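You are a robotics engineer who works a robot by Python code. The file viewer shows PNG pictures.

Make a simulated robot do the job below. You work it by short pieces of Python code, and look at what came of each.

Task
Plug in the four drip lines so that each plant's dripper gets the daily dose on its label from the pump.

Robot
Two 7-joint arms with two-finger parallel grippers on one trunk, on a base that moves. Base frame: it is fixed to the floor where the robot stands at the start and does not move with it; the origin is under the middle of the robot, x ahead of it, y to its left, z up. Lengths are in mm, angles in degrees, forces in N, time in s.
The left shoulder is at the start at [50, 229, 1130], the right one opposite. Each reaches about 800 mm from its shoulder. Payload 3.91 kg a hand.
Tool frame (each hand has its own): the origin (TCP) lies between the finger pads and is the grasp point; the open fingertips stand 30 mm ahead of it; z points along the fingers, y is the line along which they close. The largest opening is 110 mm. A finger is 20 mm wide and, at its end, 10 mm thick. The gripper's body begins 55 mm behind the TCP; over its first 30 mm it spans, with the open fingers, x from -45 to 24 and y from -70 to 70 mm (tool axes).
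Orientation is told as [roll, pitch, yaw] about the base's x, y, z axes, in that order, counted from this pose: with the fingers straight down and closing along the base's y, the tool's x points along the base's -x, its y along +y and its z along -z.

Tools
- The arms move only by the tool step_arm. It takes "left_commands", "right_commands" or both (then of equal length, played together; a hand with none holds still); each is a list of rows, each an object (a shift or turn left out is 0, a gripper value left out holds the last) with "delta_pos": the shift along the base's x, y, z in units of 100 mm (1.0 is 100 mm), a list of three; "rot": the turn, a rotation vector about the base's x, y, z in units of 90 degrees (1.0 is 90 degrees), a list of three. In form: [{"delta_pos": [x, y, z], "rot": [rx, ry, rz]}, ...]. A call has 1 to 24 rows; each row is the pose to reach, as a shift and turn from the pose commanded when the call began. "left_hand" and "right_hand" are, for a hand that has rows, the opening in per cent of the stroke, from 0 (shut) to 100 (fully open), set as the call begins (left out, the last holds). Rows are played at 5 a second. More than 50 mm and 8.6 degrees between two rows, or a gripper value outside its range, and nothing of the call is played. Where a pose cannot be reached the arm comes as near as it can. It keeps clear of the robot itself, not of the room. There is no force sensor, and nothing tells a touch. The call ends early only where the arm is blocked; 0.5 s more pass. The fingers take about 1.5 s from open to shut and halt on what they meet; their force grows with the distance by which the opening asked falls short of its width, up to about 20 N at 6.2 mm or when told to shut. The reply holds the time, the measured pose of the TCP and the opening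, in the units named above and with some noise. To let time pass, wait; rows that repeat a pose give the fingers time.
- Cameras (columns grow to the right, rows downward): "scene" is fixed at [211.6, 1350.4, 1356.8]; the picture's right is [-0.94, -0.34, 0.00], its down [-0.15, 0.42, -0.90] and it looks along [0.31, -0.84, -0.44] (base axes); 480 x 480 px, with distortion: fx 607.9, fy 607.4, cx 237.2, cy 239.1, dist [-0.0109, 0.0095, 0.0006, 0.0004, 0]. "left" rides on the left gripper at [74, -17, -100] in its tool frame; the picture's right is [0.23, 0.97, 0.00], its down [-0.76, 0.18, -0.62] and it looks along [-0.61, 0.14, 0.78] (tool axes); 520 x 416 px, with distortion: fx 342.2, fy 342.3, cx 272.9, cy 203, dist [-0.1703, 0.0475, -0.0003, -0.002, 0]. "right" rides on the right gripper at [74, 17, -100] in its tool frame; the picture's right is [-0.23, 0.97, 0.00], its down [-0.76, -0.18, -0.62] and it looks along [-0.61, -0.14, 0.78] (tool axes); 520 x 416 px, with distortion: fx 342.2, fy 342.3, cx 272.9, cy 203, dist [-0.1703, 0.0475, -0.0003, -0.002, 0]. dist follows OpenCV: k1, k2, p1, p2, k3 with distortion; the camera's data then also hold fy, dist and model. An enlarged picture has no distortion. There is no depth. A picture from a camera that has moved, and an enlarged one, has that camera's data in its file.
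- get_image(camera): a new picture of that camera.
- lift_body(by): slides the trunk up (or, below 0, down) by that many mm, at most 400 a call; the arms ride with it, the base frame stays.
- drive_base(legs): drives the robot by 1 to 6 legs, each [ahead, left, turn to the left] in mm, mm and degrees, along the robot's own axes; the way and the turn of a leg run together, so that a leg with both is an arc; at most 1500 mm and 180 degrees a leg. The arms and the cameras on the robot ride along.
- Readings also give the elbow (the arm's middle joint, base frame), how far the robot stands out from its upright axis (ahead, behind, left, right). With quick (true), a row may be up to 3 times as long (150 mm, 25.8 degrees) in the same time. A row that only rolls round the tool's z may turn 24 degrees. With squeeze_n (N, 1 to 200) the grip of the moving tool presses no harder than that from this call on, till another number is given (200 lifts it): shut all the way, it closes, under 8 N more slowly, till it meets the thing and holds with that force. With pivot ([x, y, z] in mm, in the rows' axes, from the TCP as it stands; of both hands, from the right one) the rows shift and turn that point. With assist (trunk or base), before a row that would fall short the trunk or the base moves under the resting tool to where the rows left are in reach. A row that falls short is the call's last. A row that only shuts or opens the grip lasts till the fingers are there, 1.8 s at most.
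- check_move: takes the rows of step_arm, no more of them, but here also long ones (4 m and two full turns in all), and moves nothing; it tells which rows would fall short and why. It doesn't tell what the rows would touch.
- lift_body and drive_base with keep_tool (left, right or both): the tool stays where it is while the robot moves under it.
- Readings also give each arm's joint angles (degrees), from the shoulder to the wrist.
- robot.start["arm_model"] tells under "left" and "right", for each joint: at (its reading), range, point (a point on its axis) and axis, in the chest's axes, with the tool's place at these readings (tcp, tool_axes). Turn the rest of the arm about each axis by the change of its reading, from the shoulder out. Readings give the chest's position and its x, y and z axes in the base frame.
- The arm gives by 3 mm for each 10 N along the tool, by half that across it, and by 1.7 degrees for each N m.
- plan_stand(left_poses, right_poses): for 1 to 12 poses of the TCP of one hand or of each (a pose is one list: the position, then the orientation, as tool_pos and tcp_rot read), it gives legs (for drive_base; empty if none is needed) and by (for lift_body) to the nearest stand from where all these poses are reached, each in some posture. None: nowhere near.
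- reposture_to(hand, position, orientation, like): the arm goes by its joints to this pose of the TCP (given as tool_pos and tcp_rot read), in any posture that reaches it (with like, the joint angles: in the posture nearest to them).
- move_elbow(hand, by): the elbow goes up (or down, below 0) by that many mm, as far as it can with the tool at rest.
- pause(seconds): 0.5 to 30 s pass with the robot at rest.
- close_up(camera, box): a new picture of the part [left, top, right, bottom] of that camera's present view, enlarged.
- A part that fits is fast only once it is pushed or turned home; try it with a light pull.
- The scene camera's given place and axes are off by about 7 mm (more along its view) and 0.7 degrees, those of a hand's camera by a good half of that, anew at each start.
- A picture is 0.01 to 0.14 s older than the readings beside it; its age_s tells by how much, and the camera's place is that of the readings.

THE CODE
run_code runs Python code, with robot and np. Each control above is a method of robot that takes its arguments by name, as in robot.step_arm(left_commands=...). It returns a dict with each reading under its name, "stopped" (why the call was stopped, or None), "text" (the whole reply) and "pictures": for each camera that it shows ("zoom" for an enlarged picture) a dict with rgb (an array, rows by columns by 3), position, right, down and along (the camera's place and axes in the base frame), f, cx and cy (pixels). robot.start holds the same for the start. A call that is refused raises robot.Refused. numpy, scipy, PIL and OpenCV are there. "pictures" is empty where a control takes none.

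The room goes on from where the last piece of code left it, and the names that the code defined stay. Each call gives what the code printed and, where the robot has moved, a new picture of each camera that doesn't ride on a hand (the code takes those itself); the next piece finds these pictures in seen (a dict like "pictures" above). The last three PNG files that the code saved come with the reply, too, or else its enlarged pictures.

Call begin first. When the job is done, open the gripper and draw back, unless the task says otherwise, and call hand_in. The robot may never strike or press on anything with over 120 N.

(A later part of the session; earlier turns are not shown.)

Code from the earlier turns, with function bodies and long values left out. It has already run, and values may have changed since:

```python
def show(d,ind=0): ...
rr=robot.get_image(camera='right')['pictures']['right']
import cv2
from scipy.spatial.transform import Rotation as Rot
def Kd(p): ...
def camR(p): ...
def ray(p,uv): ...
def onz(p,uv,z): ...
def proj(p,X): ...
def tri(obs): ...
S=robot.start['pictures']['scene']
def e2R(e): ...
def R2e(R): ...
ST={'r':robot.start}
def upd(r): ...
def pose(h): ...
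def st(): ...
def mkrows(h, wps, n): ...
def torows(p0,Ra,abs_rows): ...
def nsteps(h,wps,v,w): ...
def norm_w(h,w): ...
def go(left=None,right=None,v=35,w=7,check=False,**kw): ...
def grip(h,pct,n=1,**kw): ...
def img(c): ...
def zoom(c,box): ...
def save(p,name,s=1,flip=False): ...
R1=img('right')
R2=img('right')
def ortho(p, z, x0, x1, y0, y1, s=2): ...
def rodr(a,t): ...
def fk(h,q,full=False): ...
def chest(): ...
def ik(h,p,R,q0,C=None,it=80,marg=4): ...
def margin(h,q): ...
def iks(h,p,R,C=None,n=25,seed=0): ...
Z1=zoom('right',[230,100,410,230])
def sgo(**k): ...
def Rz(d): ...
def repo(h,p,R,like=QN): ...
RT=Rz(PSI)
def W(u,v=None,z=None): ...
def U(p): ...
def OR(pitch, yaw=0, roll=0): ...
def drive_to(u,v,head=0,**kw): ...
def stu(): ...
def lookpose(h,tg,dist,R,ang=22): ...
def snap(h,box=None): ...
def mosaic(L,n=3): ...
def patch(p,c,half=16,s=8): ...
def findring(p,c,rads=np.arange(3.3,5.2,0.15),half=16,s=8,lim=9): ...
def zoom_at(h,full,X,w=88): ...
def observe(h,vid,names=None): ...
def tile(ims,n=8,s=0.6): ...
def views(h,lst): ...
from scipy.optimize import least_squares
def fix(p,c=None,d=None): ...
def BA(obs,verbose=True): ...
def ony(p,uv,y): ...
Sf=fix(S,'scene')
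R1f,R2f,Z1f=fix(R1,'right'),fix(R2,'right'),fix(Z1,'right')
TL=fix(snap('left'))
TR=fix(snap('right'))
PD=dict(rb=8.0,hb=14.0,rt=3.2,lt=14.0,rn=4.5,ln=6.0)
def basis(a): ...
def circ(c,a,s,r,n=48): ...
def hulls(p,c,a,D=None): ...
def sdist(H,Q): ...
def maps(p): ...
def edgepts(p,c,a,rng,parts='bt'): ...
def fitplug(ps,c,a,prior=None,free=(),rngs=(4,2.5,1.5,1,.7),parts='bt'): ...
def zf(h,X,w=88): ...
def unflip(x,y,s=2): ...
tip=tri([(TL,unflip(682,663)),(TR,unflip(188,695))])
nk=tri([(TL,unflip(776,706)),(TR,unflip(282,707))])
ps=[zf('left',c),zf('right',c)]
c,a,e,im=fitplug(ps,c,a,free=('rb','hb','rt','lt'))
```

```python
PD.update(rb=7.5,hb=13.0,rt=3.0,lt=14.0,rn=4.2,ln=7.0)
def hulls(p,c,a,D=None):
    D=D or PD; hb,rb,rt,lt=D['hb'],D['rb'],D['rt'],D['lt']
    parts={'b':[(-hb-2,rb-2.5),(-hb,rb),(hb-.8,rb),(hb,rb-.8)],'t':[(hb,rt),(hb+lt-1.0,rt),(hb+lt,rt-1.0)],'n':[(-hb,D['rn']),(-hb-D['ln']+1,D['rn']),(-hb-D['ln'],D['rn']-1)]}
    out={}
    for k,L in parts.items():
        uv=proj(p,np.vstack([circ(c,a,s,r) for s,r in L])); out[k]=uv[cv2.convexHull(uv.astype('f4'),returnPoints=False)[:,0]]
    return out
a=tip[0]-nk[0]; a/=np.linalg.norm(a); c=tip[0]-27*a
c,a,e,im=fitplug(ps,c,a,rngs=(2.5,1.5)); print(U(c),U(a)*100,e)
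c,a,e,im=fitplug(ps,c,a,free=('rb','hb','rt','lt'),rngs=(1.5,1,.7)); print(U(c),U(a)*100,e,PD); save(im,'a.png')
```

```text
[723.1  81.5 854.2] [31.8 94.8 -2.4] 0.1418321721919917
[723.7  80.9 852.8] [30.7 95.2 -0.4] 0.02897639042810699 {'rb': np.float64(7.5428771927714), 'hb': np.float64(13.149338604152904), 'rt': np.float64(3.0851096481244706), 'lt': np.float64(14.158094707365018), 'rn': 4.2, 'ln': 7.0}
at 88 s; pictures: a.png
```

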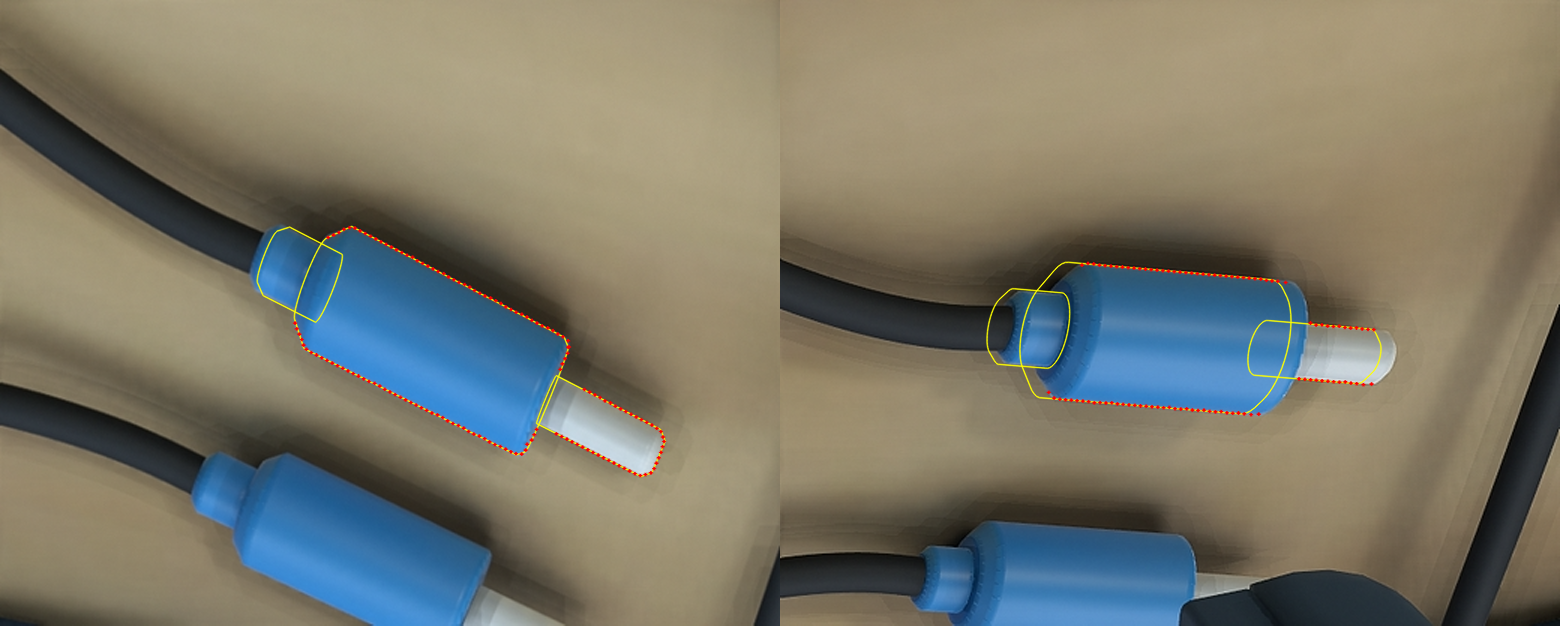

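```python
def fitplug(ps,c,a,prior=None,free=(),rngs=(4,2.5,1.5,1,.7),parts='bt',sig=None):
    c=np.array(c,float); a=np.array(a,float); a/=np.linalg.norm(a); n=len(ps); sh=np.zeros((n,2)); sig=np.array(sig if sig is not None else [0.5]*n)
    def shp(p,s):
        q=dict(p); q['position']=p['position']+p['right']*s[0]+p['down']*s[1]; return q
    for rng in rngs:
        E=[edgepts(shp(p,s),c,a,rng,parts) for p,s in zip(ps,sh)]; e1,e2=basis(a)
        def un(x):
            aa=a+x[3]*e1/20+x[4]*e2/20; D=dict(PD); D.update({k:PD[k]+x[5+2*n+i] for i,k in enumerate(free)}); return c+x[:3],aa/np.linalg.norm(aa),D,sh+x[5:5+2*n].reshape(n,2)*sig[:,None]
        def res(x):
            cc,aa,D,ss=un(x); r=[]
            for p,e,s in zip(ps,E,ss):
                Hs=hulls(shp(p,s),cc,aa,D); sc=p['f']/np.dot(cc-p['position'],p['along'])
                for k in e:
                    if len(e[k]): r.append(sdist(Hs[k],e[k])/sc)
            r=np.concatenate(r); fs=rng/4; res.last=r; r=np.sign(r)*fs*np.sqrt(np.log1p((r/fs)**2))
            r=[r,x*0.005,(ss/sig[:,None]).ravel()*0.15]
            if prior: r.append(0.15*np.array(prior(cc,aa)))
            return np.concatenate(r)
        def jac(x):
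            r0=res(x); return np.array([(res(x+0.02*e)-r0)/0.02 for e in np.eye(len(x))]).T
        s=least_squares(res,np.zeros(5+2*n+len(free)),jac=jac,max_nfev=15); c,a,D,sh=un(s.x)
        if free: PD.update(D)
    ims=[]
    for p,e,s_ in zip(ps,E,sh):
        im=cv2.resize(p['rgb'],None,fx=1.5,fy=1.5,interpolation=cv2.INTER_CUBIC)
        for H in hulls(shp(p,s_),c,a).values(): cv2.polylines(im,[((H*1.5+.25)*16).astype('i4')],True,(255,255,0),1,cv2.LINE_AA,4)
        for k in e:
            for q in e[k]: cv2.circle(im,tuple(((q*1.5+.25)*16).astype(int).tolist()),20,(255,0,0),-1,cv2.LINE_AA,4)
        ims.append(im)
    hh=max(i.shape[0] for i in ims); ims=[np.pad(i,((0,hh-i.shape[0]),(0,0),(0,0))) for i in ims]
    return c,a,(round(float(np.median(np.abs(res.last))),3),len(res.last),np.round(sh,2).tolist()),np.hstack(ims)
PD.update(rb=7.5,hb=13.0,rt=3.0,lt=14.0)
a=tip[0]-nk[0]; a/=np.linalg.norm(a); c=tip[0]-27*a
c,a,e,im=fitplug(ps,c,a,rngs=(2.5,1.5)); print(U(c),U(a)*100,e)
c,a,e,im=fitplug(ps,c,a,free=('rb','hb','rt','lt'),rngs=(1.5,1,.7)); print(U(c),U(a)*100,e,PD); save(im,'a.png')
```

```text
[722.6  81.8 855.7] [30.9 95.1 -0.7] (0.043, 282, [[0.05, 0.59], [-0.16, -0.03]])
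[723.   82.1 855.4] [31.3 95.  -1.5] (0.022, 282, [[0.44, 0.93], [-0.04, 0.19]]) {'rb': np.float64(7.481109772622262), 'hb': np.float64(13.09513436790638), 'rt': np.float64(3.052580481784647), 'lt': np.float64(13.982452918337641), 'rn': 4.2, 'ln': 7.0}
at 88 s; pictures: a.png
```

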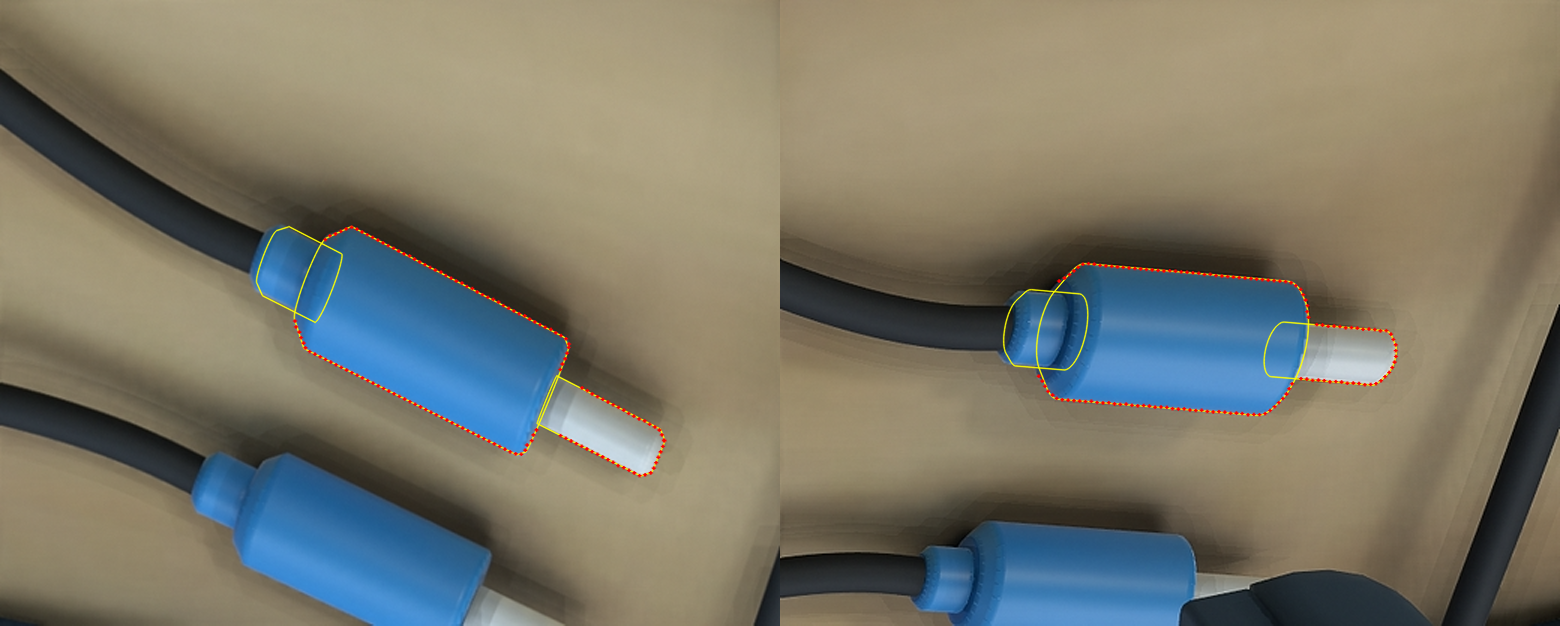

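```python
PD.update(rb=7.5,hb=13.05,rt=3.03,lt=14.0)
PB1=(c,a)
def initplug(p,uvtip,uvneck,z=855.5):
    t=onz(p,uvtip,z); n=onz(p,uvneck,z); a=(t-n)/np.linalg.norm(t-n); return (t+n)/2-3.5*a,a
ims=[]
for nm,t,n in[('C1',(931,652),(927,730)),('C2',(994,676),(996,757)),('Bfar',(702,611),(792,653))]:
    c,a=initplug(TL,unflip(*t),unflip(*n)); ps=[zf('left',c),zf('right',c)]
    c,a,e,im=fitplug(ps,c,a,rngs=(2.5,1.5,1,.7)); print(nm,U(c),U(a)*100,e); ims.append(im)
save(cv2.resize(np.vstack(ims),None,fx=.6,fy=.6),'a.png')
print('rim corner L',U(tri([(TL,unflip(467,533)),(R2f,(871/2,414/2))])[0]),'rim corner R',U(tri([(TR,unflip(712,501)),(R2f,(303/2,501/2)),(R1f,(359/2,537/2))])[0]))
print('mullion',U(tri([(TL,unflip(742,325)),(TR,unflip(205,362))])[0]))
c,a=PB1; yaw=np.degrees(np.arctan2(*U(a)[1::-1])); print(yaw)
for zc in(1270,1220,1170):
    s=iks('right',c+[0,0,20]-20*a,OR(-45,yaw,180),(W(129,71,zc),RT),n=12); print(zc,len(s),s[:4])
```

```text
C1 [737.6 -18.9 854.2] [ 96.7 -25.4  -0.2] (0.016, 224, [[0.9, 0.64], [-0.09, -0.08]])
C2 [729.3 -51.1 854.3] [ 96.7 -25.4  -0.4] (0.027, 222, [[1.23, 0.96], [0.18, 0.12]])
Bfar [754.4  72.  855.9] [30.4 95.3 -0.2] (0.047, 254, [[0.23, 0.88], [0.07, 0.12]])
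rim corner L [772.8 224.  864.7] rim corner R [ 801.8 -191.6  838.6]
mullion [902.4  92.6 933.9]
71.74617539650966
1270 10 [array([  41.5,    4.7,  -34.5,   51.2, -116.4,   59.1,  -61.1]), array([  76.8,   11.1, -125.5,   51.2,  -12.8,   25.4,  -84.3]), array([ 37.2,  -6.1,  -9.3,  51.2,  42.1, -68.8, 110.8]), array([  36.7,   -9.7,   -1.7,   51.4, -144.4,   71.2,  -72.2])]
1220 10 [array([  42.4,    7.1,  -34.4,   60.8, -118.3,   64.6,  -52.8]), array([ 37.7,  -3.1, -14.5,  60.9,  44.8, -73.9, 119.8]), array([  85.9,   13.5, -129.7,   60.8,  -10.7,   23.3,  -80.1]), array([  37.2,   -5.8,   -9.7,   60.8, -139.4,   75.9,  -62.4])]
1170 10 [array([  44.7,    8.7,  -34.1,   67.6, -118.8,   69.9,  -46.3]), array([ 40.7,   1. , -20.4,  67.6,  49.5, -77.2, 128.4]), array([  40. ,   -1.1,  -17.1,   67.7, -133.4,   78.9,  -53.1]), array([  94.3,   14.7, -132.8,   67.6,   -8.6,   23.1,  -76.6])]
at 88 s; pictures: a.png
```

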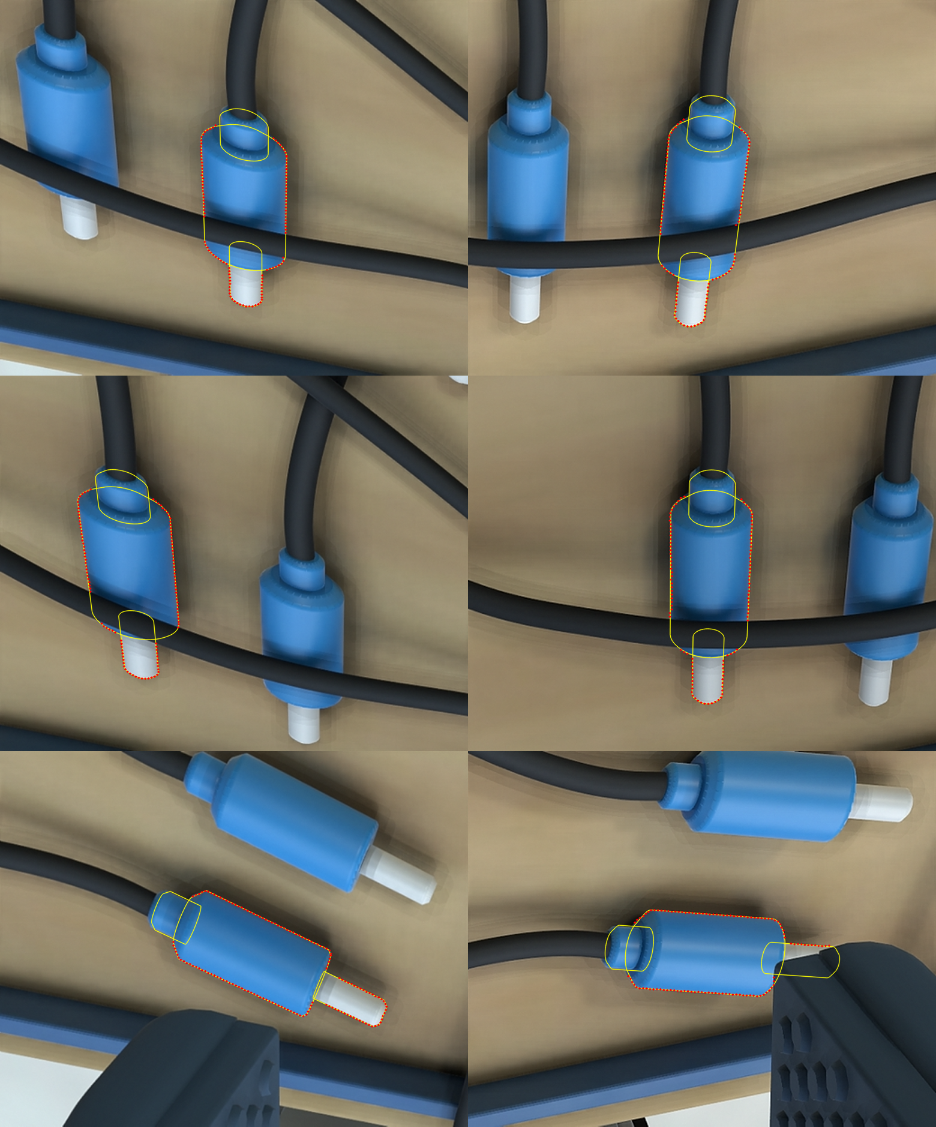

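```python
c,a=PB1; RG=OR(-45,yaw,180)
print(sgo(left=lookpose('left',c+[0,0,20],300,OR(-30,-50))))
print(sgo(right=[(W(660,0,1020),OR(-25,yaw-20,180)),(c+[0,0,90]-20*a,RG)],right_hand=22)); upd(robot.pause(seconds=1)); stu()
A=fix(snap('left'));B=fix(snap('right')); save(np.hstack([A['rgb'][::-1,::-1],B['rgb']]),'a.png',1.6)
```

```text
True
True
left uvz [ 635.8  168.9 1009.9] e [  0.2 -29.9 -50.1] w 110.1 q [59.8, 39.5, -68.0, 102.0, 64.0, -66.4, 7.5] elb [ 393.5  483.  1152.8]
right uvz [717.3  63.8 944.6] e [  -0.8   45.2 -108.8] w 23.7 q [43.9, 6.4, -32.9, 61.0, 61.0, -67.0, 128.5] elb [ 400.8 -181.3 1057.6]
stand [129.1  71.2   0. ] -0.1 chest z 1269.7 t 97.0
at 97 s; pictures: scene, a.png
```

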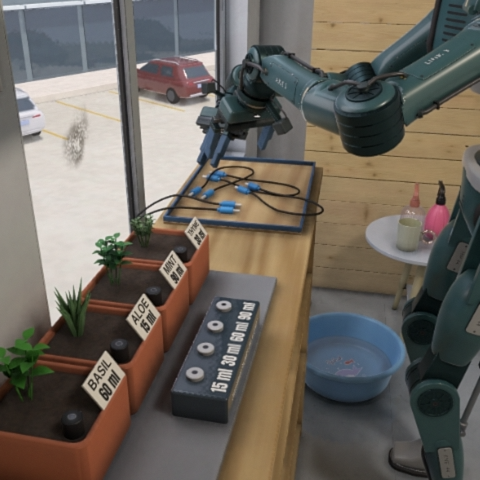

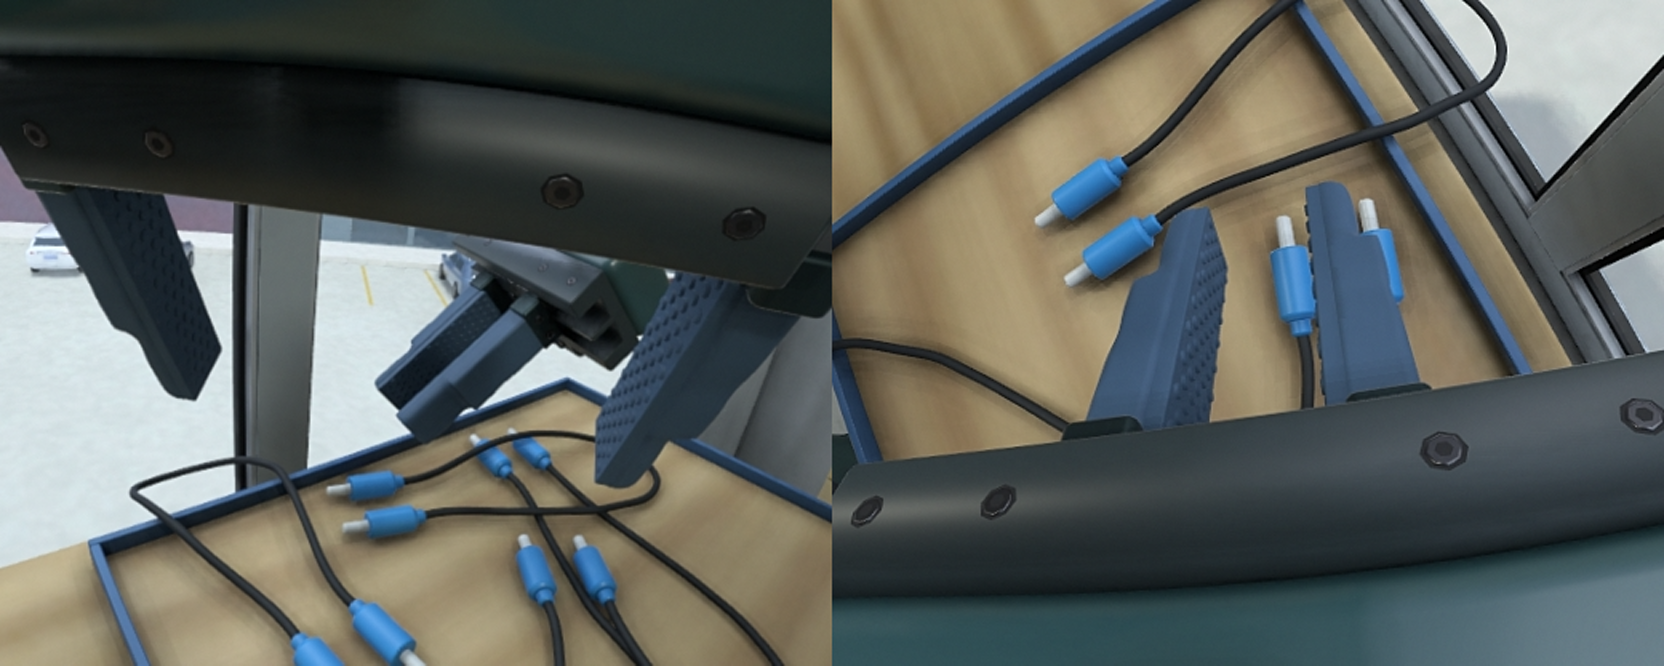

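```python
def fingers_overlay(p,h,s=1.5,im=None):
    P,R=pose(h); w=ST['r'][h+'_gripper_width']/2
    if im is None: im=cv2.resize(p['rgb'],None,fx=s,fy=s,interpolation=cv2.INTER_CUBIC)
    for sg in(1,-1):
        for L in([[-10,sg*w,0],[-10,sg*w,30],[10,sg*w,30],[10,sg*w,0]],[[-10,sg*w,30],[-10,sg*(w+10),30],[10,sg*(w+10),30],[10,sg*w,30]]):
            uv=proj(p,np.array(L)@R.T+P); cv2.polylines(im,[((uv*s+(s-1)/2)*16).astype('i4')],False,(0,255,0),1,cv2.LINE_AA,4)
    return im
P,R=pose('right'); za=zf('left',P+R@[0,0,18],100); zb=zf('right',P+R@[0,0,18],170)
save(np.hstack([fingers_overlay(za,'right')[:600],fingers_overlay(zb,'right')[:600]]),'a.png')
print(R.T@(zb['position']-P),R.T@(zb['raw']['position']-P))
```

```text
[ 70.8  17.  -98.2] [  74.4   17.1 -100.8]
at 97 s; pictures: a.png
```

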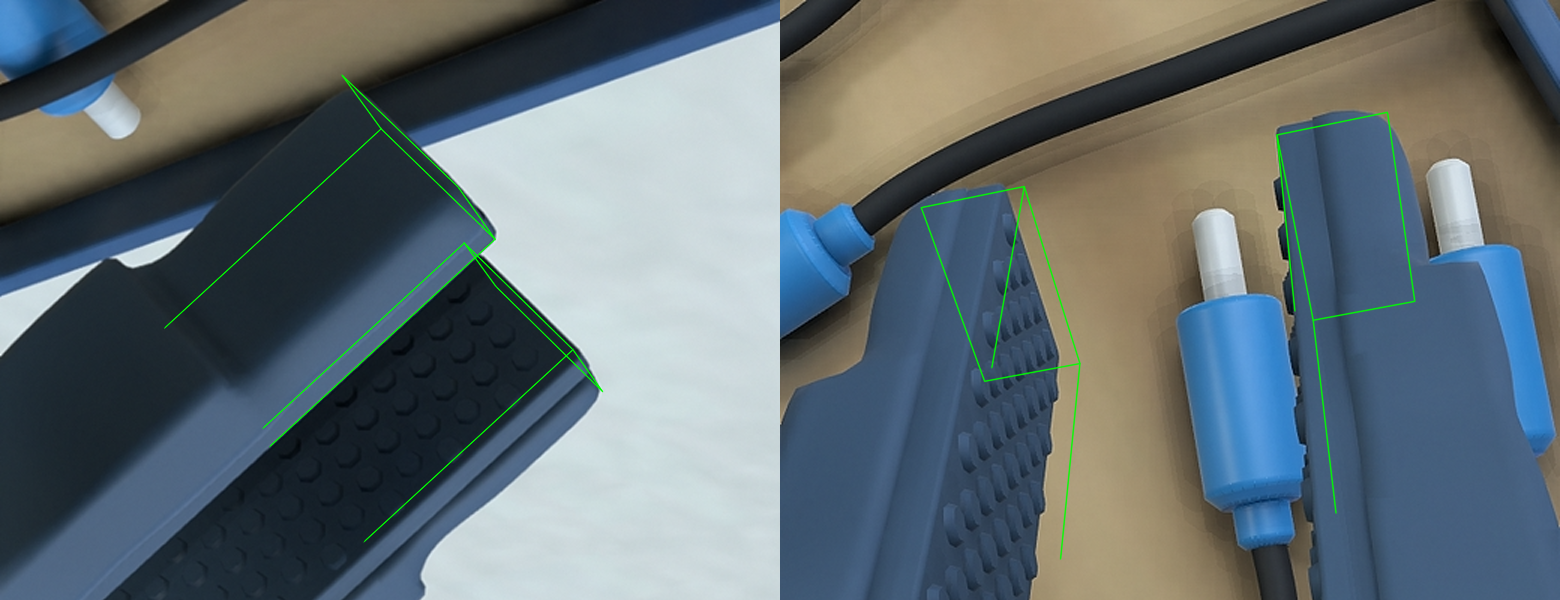

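```python
c,a=PB1; ps=[zf('left',c),zf('right',c,100)]
c,a,e,im=fitplug(ps,c,a,rngs=(2.5,1.5,1,.7)); print(U(c),U(a)*100,e)
YO={'right':-0.8,'left':0.0}
def graspR(a,tilt=45):
    yaw=np.degrees(np.arctan2(*U(a)[1::-1])); return OR(-tilt,yaw,180)
def grasp_pose(h,c,a,tilt=45,back=3,depth=7.2):
    R=graspR(a,tilt); ah=np.array([a[0],a[1],0])/np.hypot(a[0],a[1]); corner=c-back*ah-[0,0,depth]
    return corner-R@np.array([-10,YO[h],30]),R
def fine(h,p,R,n=3,tol=0.5,**kw):
    for i in range(n):
        P,Rc=pose(h)
        if np.linalg.norm(P-p)<tol and Rot.from_matrix(R@Rc.T).magnitude()<np.radians(.4): break
        go(**{h:(p,R)},v=10,**kw)
PB1=(c,a); G=grasp_pose('right',c,a)
sgo(right=(G[0]+[0,0,22],G[1]),v=20); upd(robot.pause(seconds=0.5)); print(pose('right')[0]-G[0])
ps=[zf('left',c,100),zf('right',c,170)]
c2,a2,e,im=fitplug(ps,c,a,rngs=(2.5,1.5,1,.7)); print(U(c2),U(a2)*100,e); P,R=pose('right'); print('in tool',R.T@(c2-P),R.T@a2*100)
save(im,'a.png')
```

```text
[722.4  82.6 854.6] [30.7 95.2 -0.3] (0.029, 253, [[0.23, 0.44], [1.51, -0.45]])
[-1.   1.2 22.4]
[722.6  83.1 854.4] [30.5 95.2 -0.1] (0.033, 247, [[0.75, 0.17], [0.26, 0.33]])
in tool [-19.1   0.2  42.7] [70.6 -0.5 70.8]
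at 98 s; pictures: scene, a.png
```

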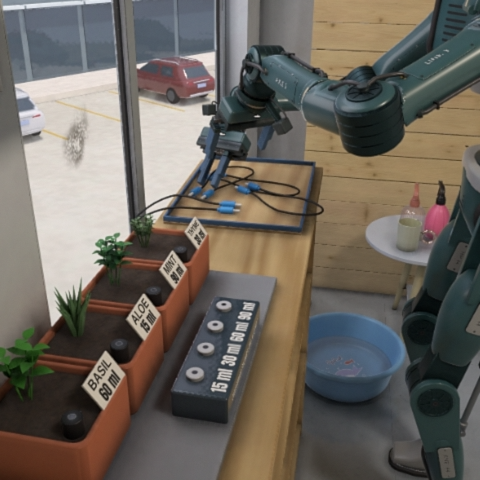

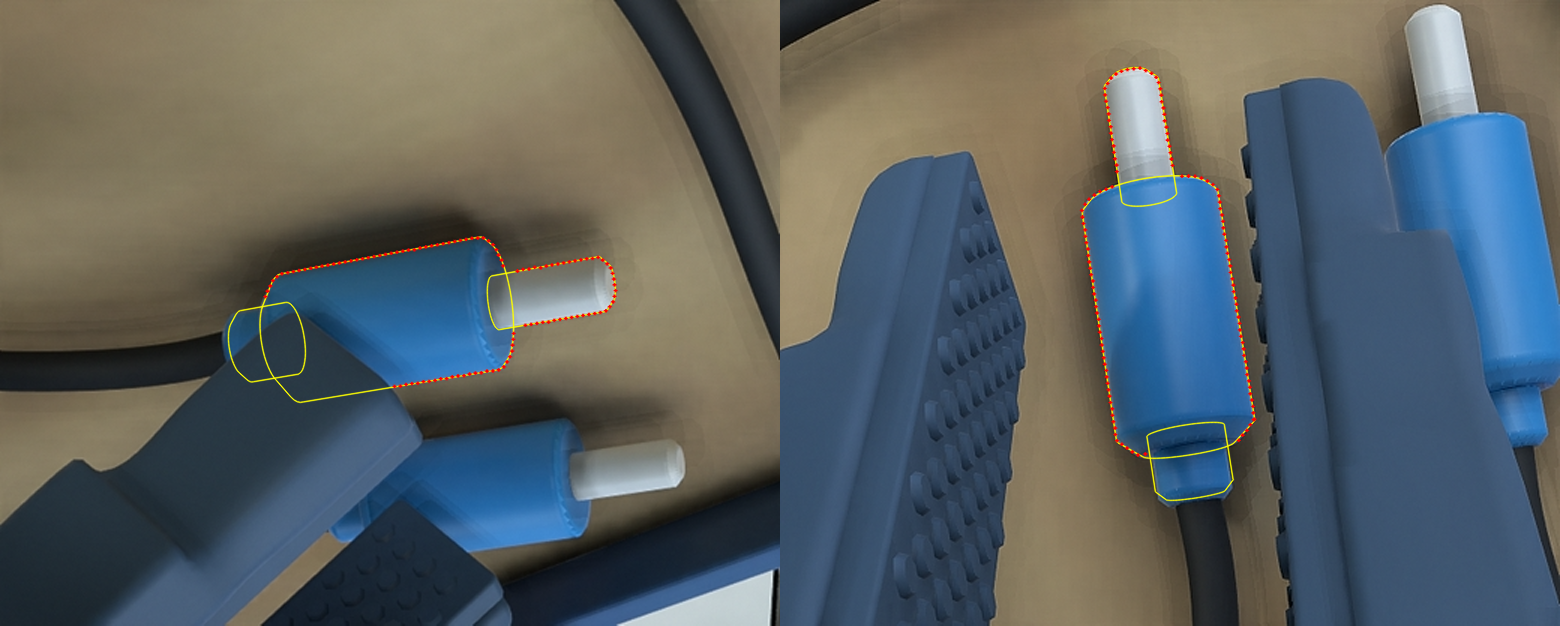

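```python
G=grasp_pose('right',c2,a2)
go(right=(G[0]+[0,0,3],G[1]),v=8); print(pose('right')[0]-G[0]); fine('right',*G,n=2); print(pose('right')[0]-G[0])
grip('right',0,n=3); stu()
ps=[zf('left',c,100),zf('right',c,170)]
c3,a3,e,im=fitplug(ps,c2,a2,rngs=(2.5,1.5,1,.7)); print(U(c3),U(a3)*100,e); P,R=pose('right'); print('in tool',R.T@(c3-P),R.T@a3*100)
save(im,'a.png')
```

```text
[ 0.9 -1.4  1.8]
[ 0.3  1.9 -0.1]
left uvz [ 635.8  168.9 1009.9] e [  0.2 -30.  -50. ] w 110.1 q [59.8, 39.5, -68.0, 102.0, 64.0, -66.4, 7.5] elb [ 393.5  483.  1152.8]
right uvz [718.8  68.1 875.3] e [   0.1   45.  -107.8] w 13.7 q [43.0, 2.2, -32.2, 46.9, 62.3, -59.4, 116.3] elb [ 399.1 -160.5 1055.1]
stand [129.1  71.2   0. ] -0.1 chest z 1269.7 t 101.6
[723.1  83.  854.4] [30.7 95.2 -0.3] (0.027, 152, [[0.68, -0.22], [0.93, 0.24]])
in tool [-3.9 -0.5 25.7] [70.5 -0.  70.9]
at 102 s; pictures: scene, a.png
```

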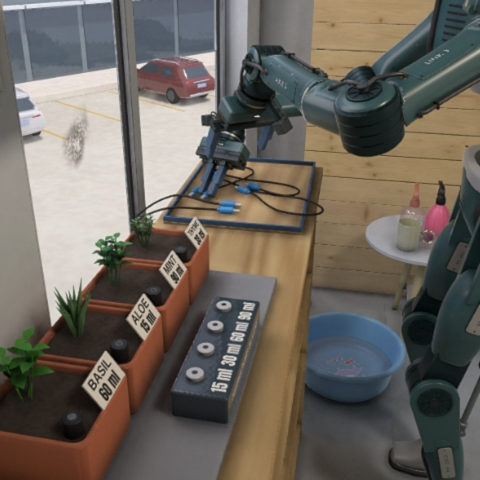

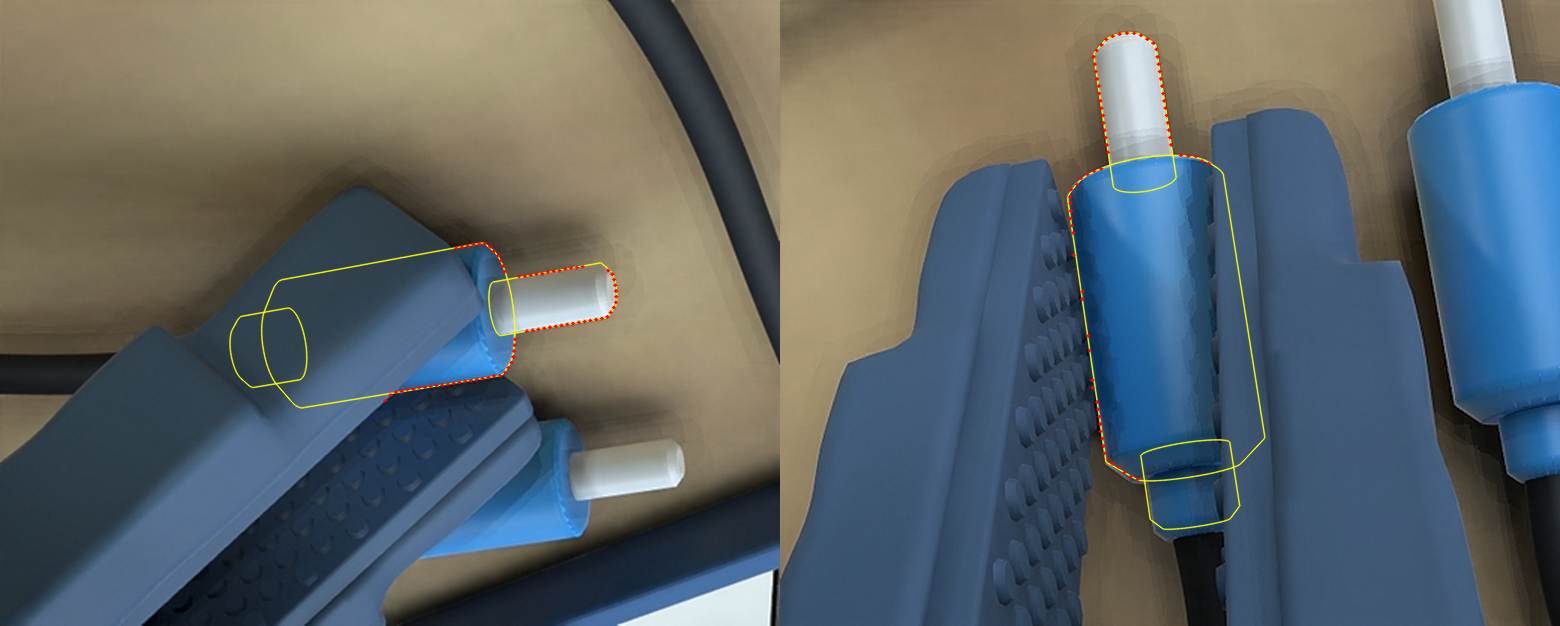

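```python
INH={'right':(R.T@(c3-P),R.T@a3)}
sgo(left=(W(560,300,1060),OR(-35,-55)))
P,R=pose('right'); sgo(right=(P+W(-10,-30,130),R),v=20); upd(robot.pause(seconds=1)); stu()
def both(name='a.png',s=1.5):
    A=fix(snap('left'));B=fix(snap('right'))
    f=lambda p:p['rgb'][::-1,::-1] if p['down'][2]>0.1 else p['rgb']
    save(np.hstack([f(A),f(B)]),name,s); return A,B
both(); save(snap('scene',[130,60,350,280]),'b.png',1.8)
```

```text
OFF left [-1.5 -1.7 -1.6] 0.5
left uvz [ 558.8  298.4 1058. ] e [  0.4 -34.9 -55.4] w 110.1 q [52.7, 71.4, -58.4, 120.0, 84.8, -57.6, -12.0] elb [ 270.9  587.  1206.4]
right uvz [ 710.5   37.9 1005.7] e [   0.1   45.  -107.8] w 13.7 q [45.0, 11.2, -30.8, 72.4, 61.9, -75.2, 134.8] elb [ 401.  -209.4 1062. ]
stand [129.1  71.2   0. ] -0.1 chest z 1269.7 t 106.2
at 109 s; pictures: scene, a.png, b.png
```

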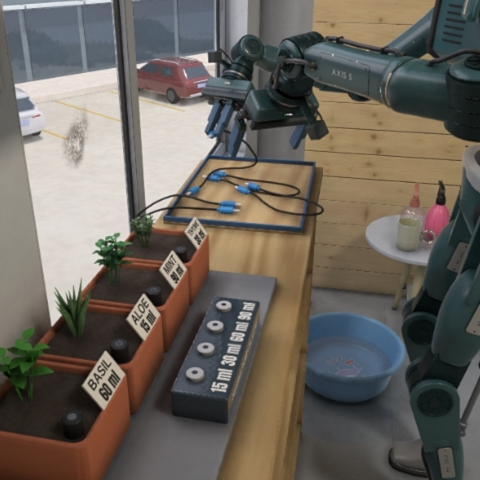

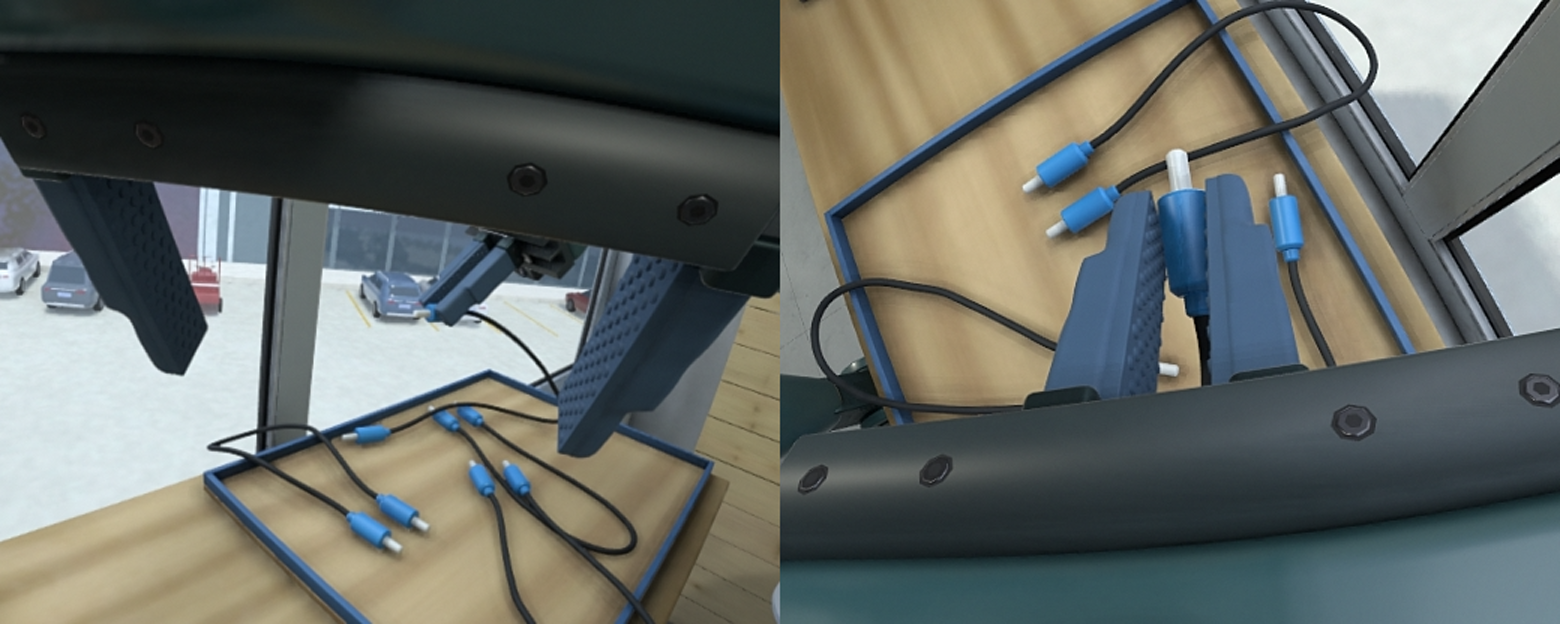

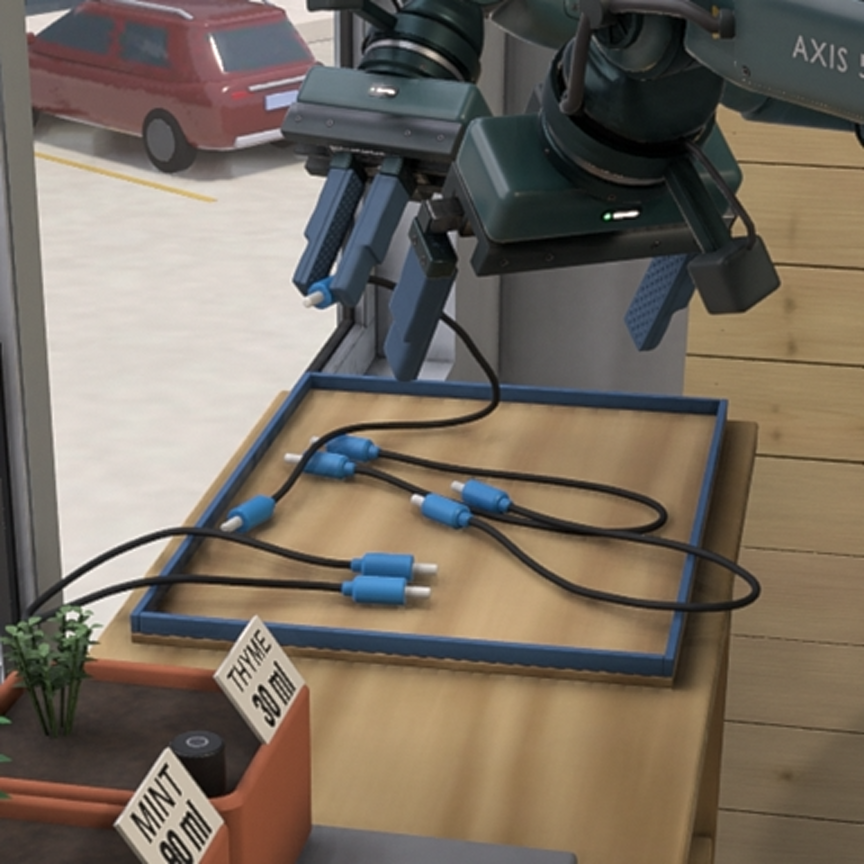

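```python
P,R=pose('right')
ok=sgo(right=[(W(700,30,1150),OR(-50,65,170)),(W(660,20,1300),OR(-65,50,150))],v=20); upd(robot.pause(seconds=2)); stu()
both(); save(snap('scene',[110,0,350,240]),'b.png',1.8)
```

```text
left uvz [ 559.8  298.7 1058.4] e [  0.4 -34.9 -55.4] w 110.1 q [52.6, 71.4, -58.4, 120.0, 84.8, -57.6, -12.0] elb [ 270.9  587.  1206.4]
right uvz [ 656.8   19.6 1299. ] e [ 46.8  51.9 -76.3] w 13.7 q [58.9, 17.0, -23.1, 107.7, 56.7, -82.7, 153.5] elb [ 437.3 -243.5 1129.1]
stand [129.1  71.2   0. ] -0.1 chest z 1269.9 t 119.3
at 119 s; pictures: scene, a.png, b.png
```

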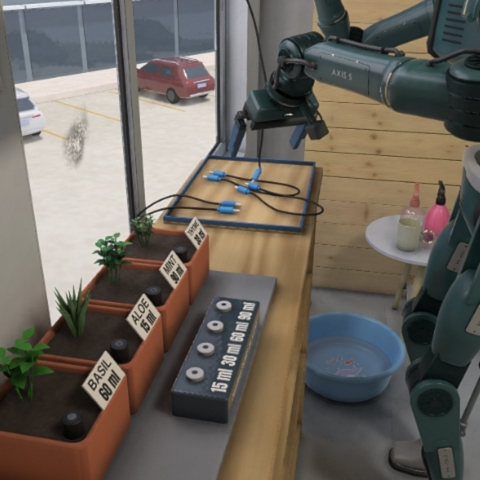

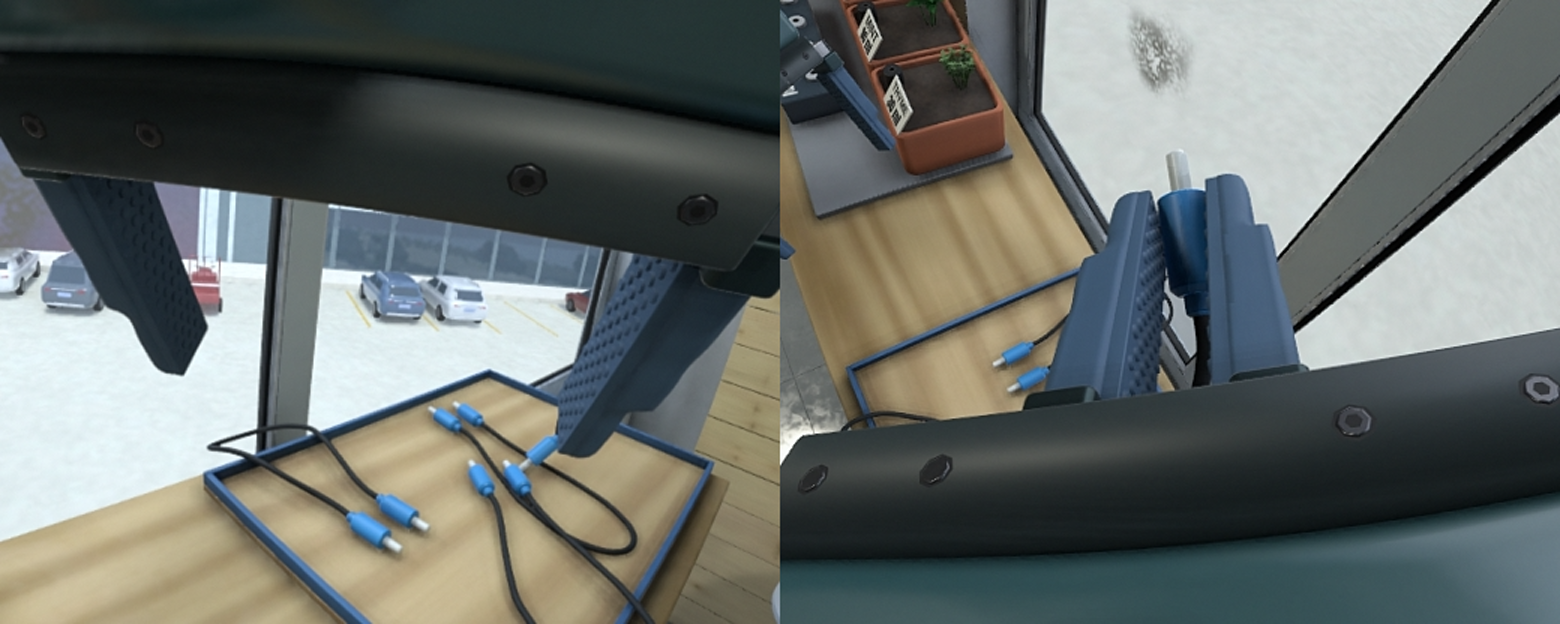

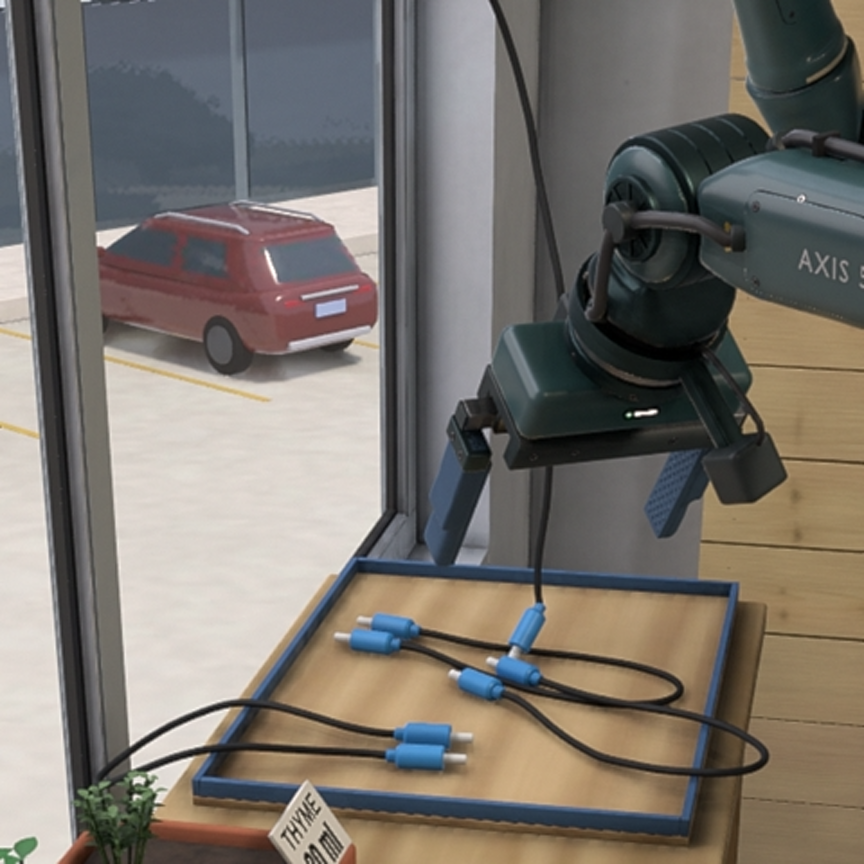

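```python
ok=sgo(right=[(W(665,20,1400),OR(-75,45,140)),(W(670,90,1440),OR(-80,40,130))],v=15); upd(robot.pause(seconds=3)); stu()
A,B=both(); Sx=fix(snap('scene',[170,40,330,200])); save(Sx,'b.png',1.5)
upd(robot.pause(seconds=0.7)); Sy=fix(snap('scene',[170,40,330,200])); save(np.hstack([Sx['rgb'],Sy['rgb']]),'b.png',1.5)
```

```text
OFF right [2.5 2.3 1.1] 0.3
left uvz [ 559.8  298.7 1058.4] e [  0.4 -34.9 -55.4] w 110.1 q [52.6, 71.4, -58.4, 120.0, 84.7, -57.5, -12.0] elb [ 271.1  587.4 1209.9]
right uvz [ 672.8   92.  1440.8] e [ 77.2  39.4 -58.2] w 13.7 q [77.6, 6.8, -30.9, 98.5, 40.0, -74.9, 150.5] elb [ 477.5 -184.2 1220.6]
stand [129.1  71.2   0. ] -0.1 chest z 1270.3 t 125.8
at 127 s; pictures: scene, a.png, b.png
```

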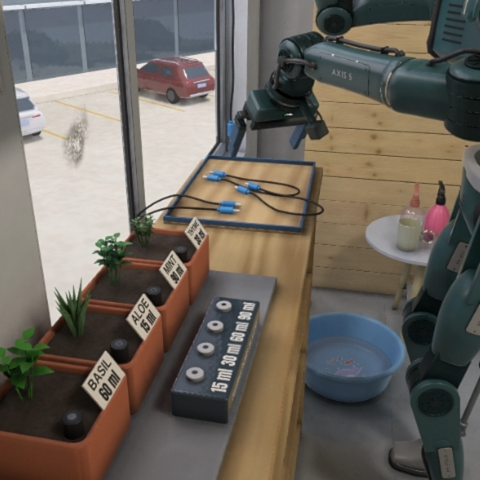

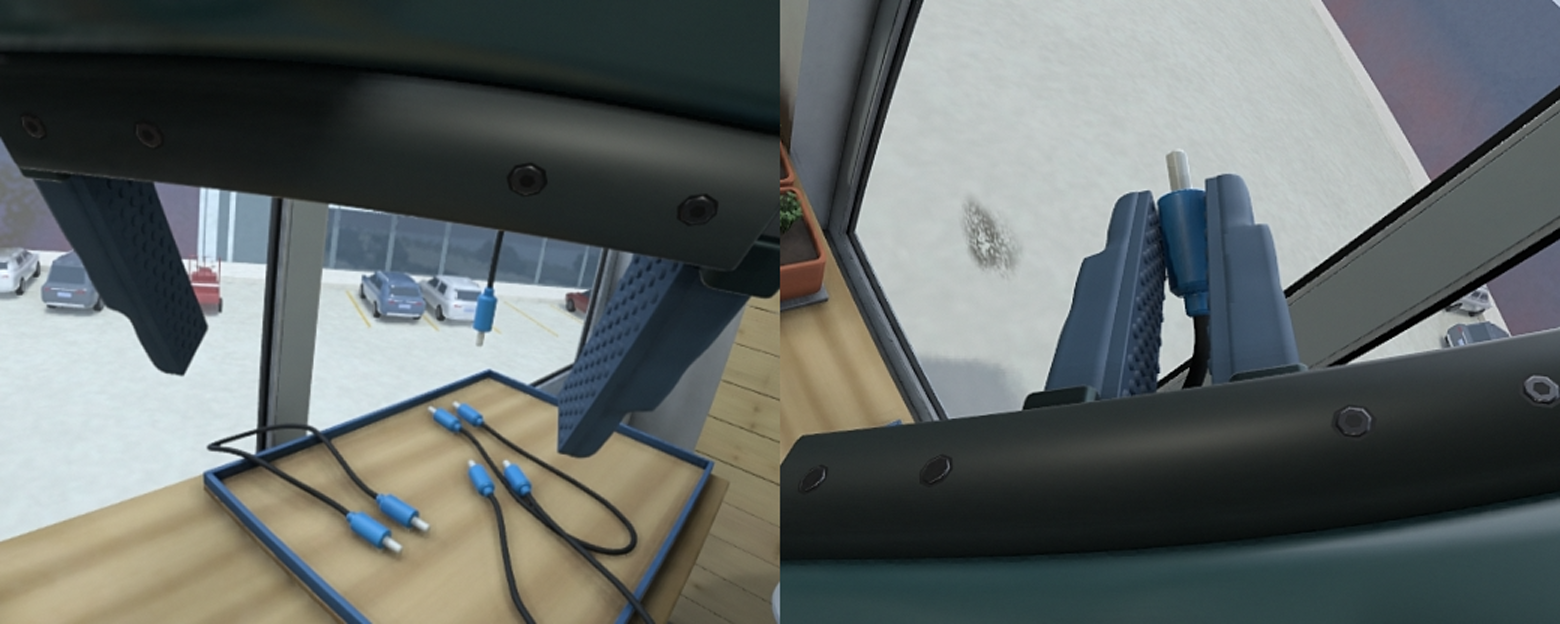

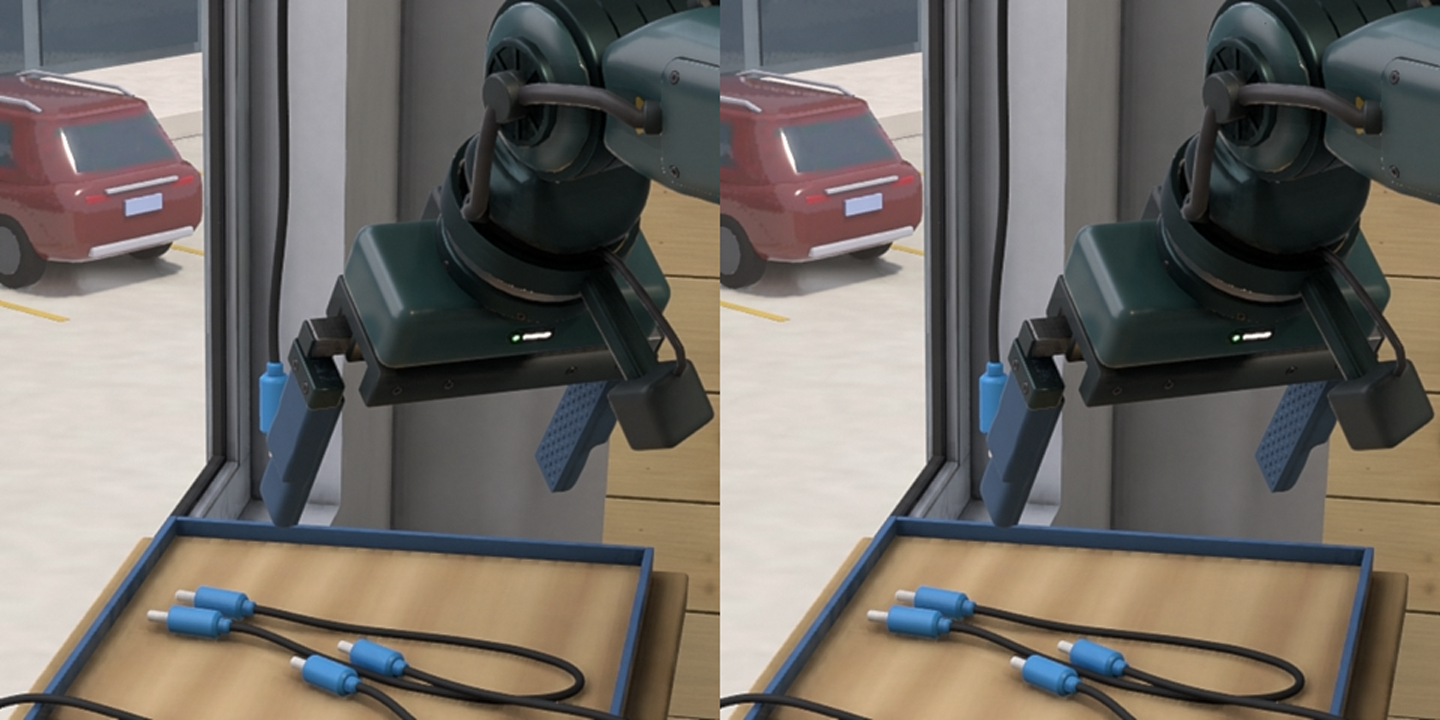

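```python
c,e=tri([(A,unflip(485,312,1.5)),(Sx,(273/1.5,400/1.5))]); print(U(c),e)
AT=np.array([1,0,1])/np.sqrt(2); CT=np.array([3.0,0,23.0])
def hangR(a,yaw):
    R=OR(-45,yaw); b=R@AT; ax=np.cross(b,a); return Rot.from_rotvec(ax/max(1e-9,np.linalg.norm(ax))*np.arccos(np.clip(b@a,-1,1))).as_matrix()@R
a=np.array([0,0,-1.]); R=hangR(a,-15)
sgo(left=(c-R@CT+W(-85,25,0),R),left_hand=40); upd(robot.pause(seconds=1)); stu()
ps=[zf('left',c,110),zf('scene',c,80)]
c,a,e,im=fitplug(ps,c,a,sig=[.5,1.5]); print(U(c),U(a)*100,e); save(im,'a.png')
```

```text
[679.   42.  995.8] [1.3 1.3]
OFF left [-3.3  1.   1.1] 0.4
left uvz [ 577.1   72.4 1015.2] e [ -0.5 -45.1 -14.7] w 43.5 q [47.6, 21.5, -71.0, 116.8, 13.5, -86.9, 62.9] elb [ 394.6  396.6 1072.8]
right uvz [ 672.8   92.  1440.8] e [ 77.2  39.4 -58.2] w 13.7 q [77.8, 6.7, -30.9, 98.3, 40.1, -75.0, 150.5] elb [ 477.5 -184.2 1220.6]
stand [129.1  71.2   0. ] -0.1 chest z 1269.1 t 129.9
[675.8  45.1 995.9] [  -0.4   -1.8 -100. ] (0.056, 244, [[1.47, 0.74], [1.6, 0.52]])
at 130 s; pictures: scene, a.png
```

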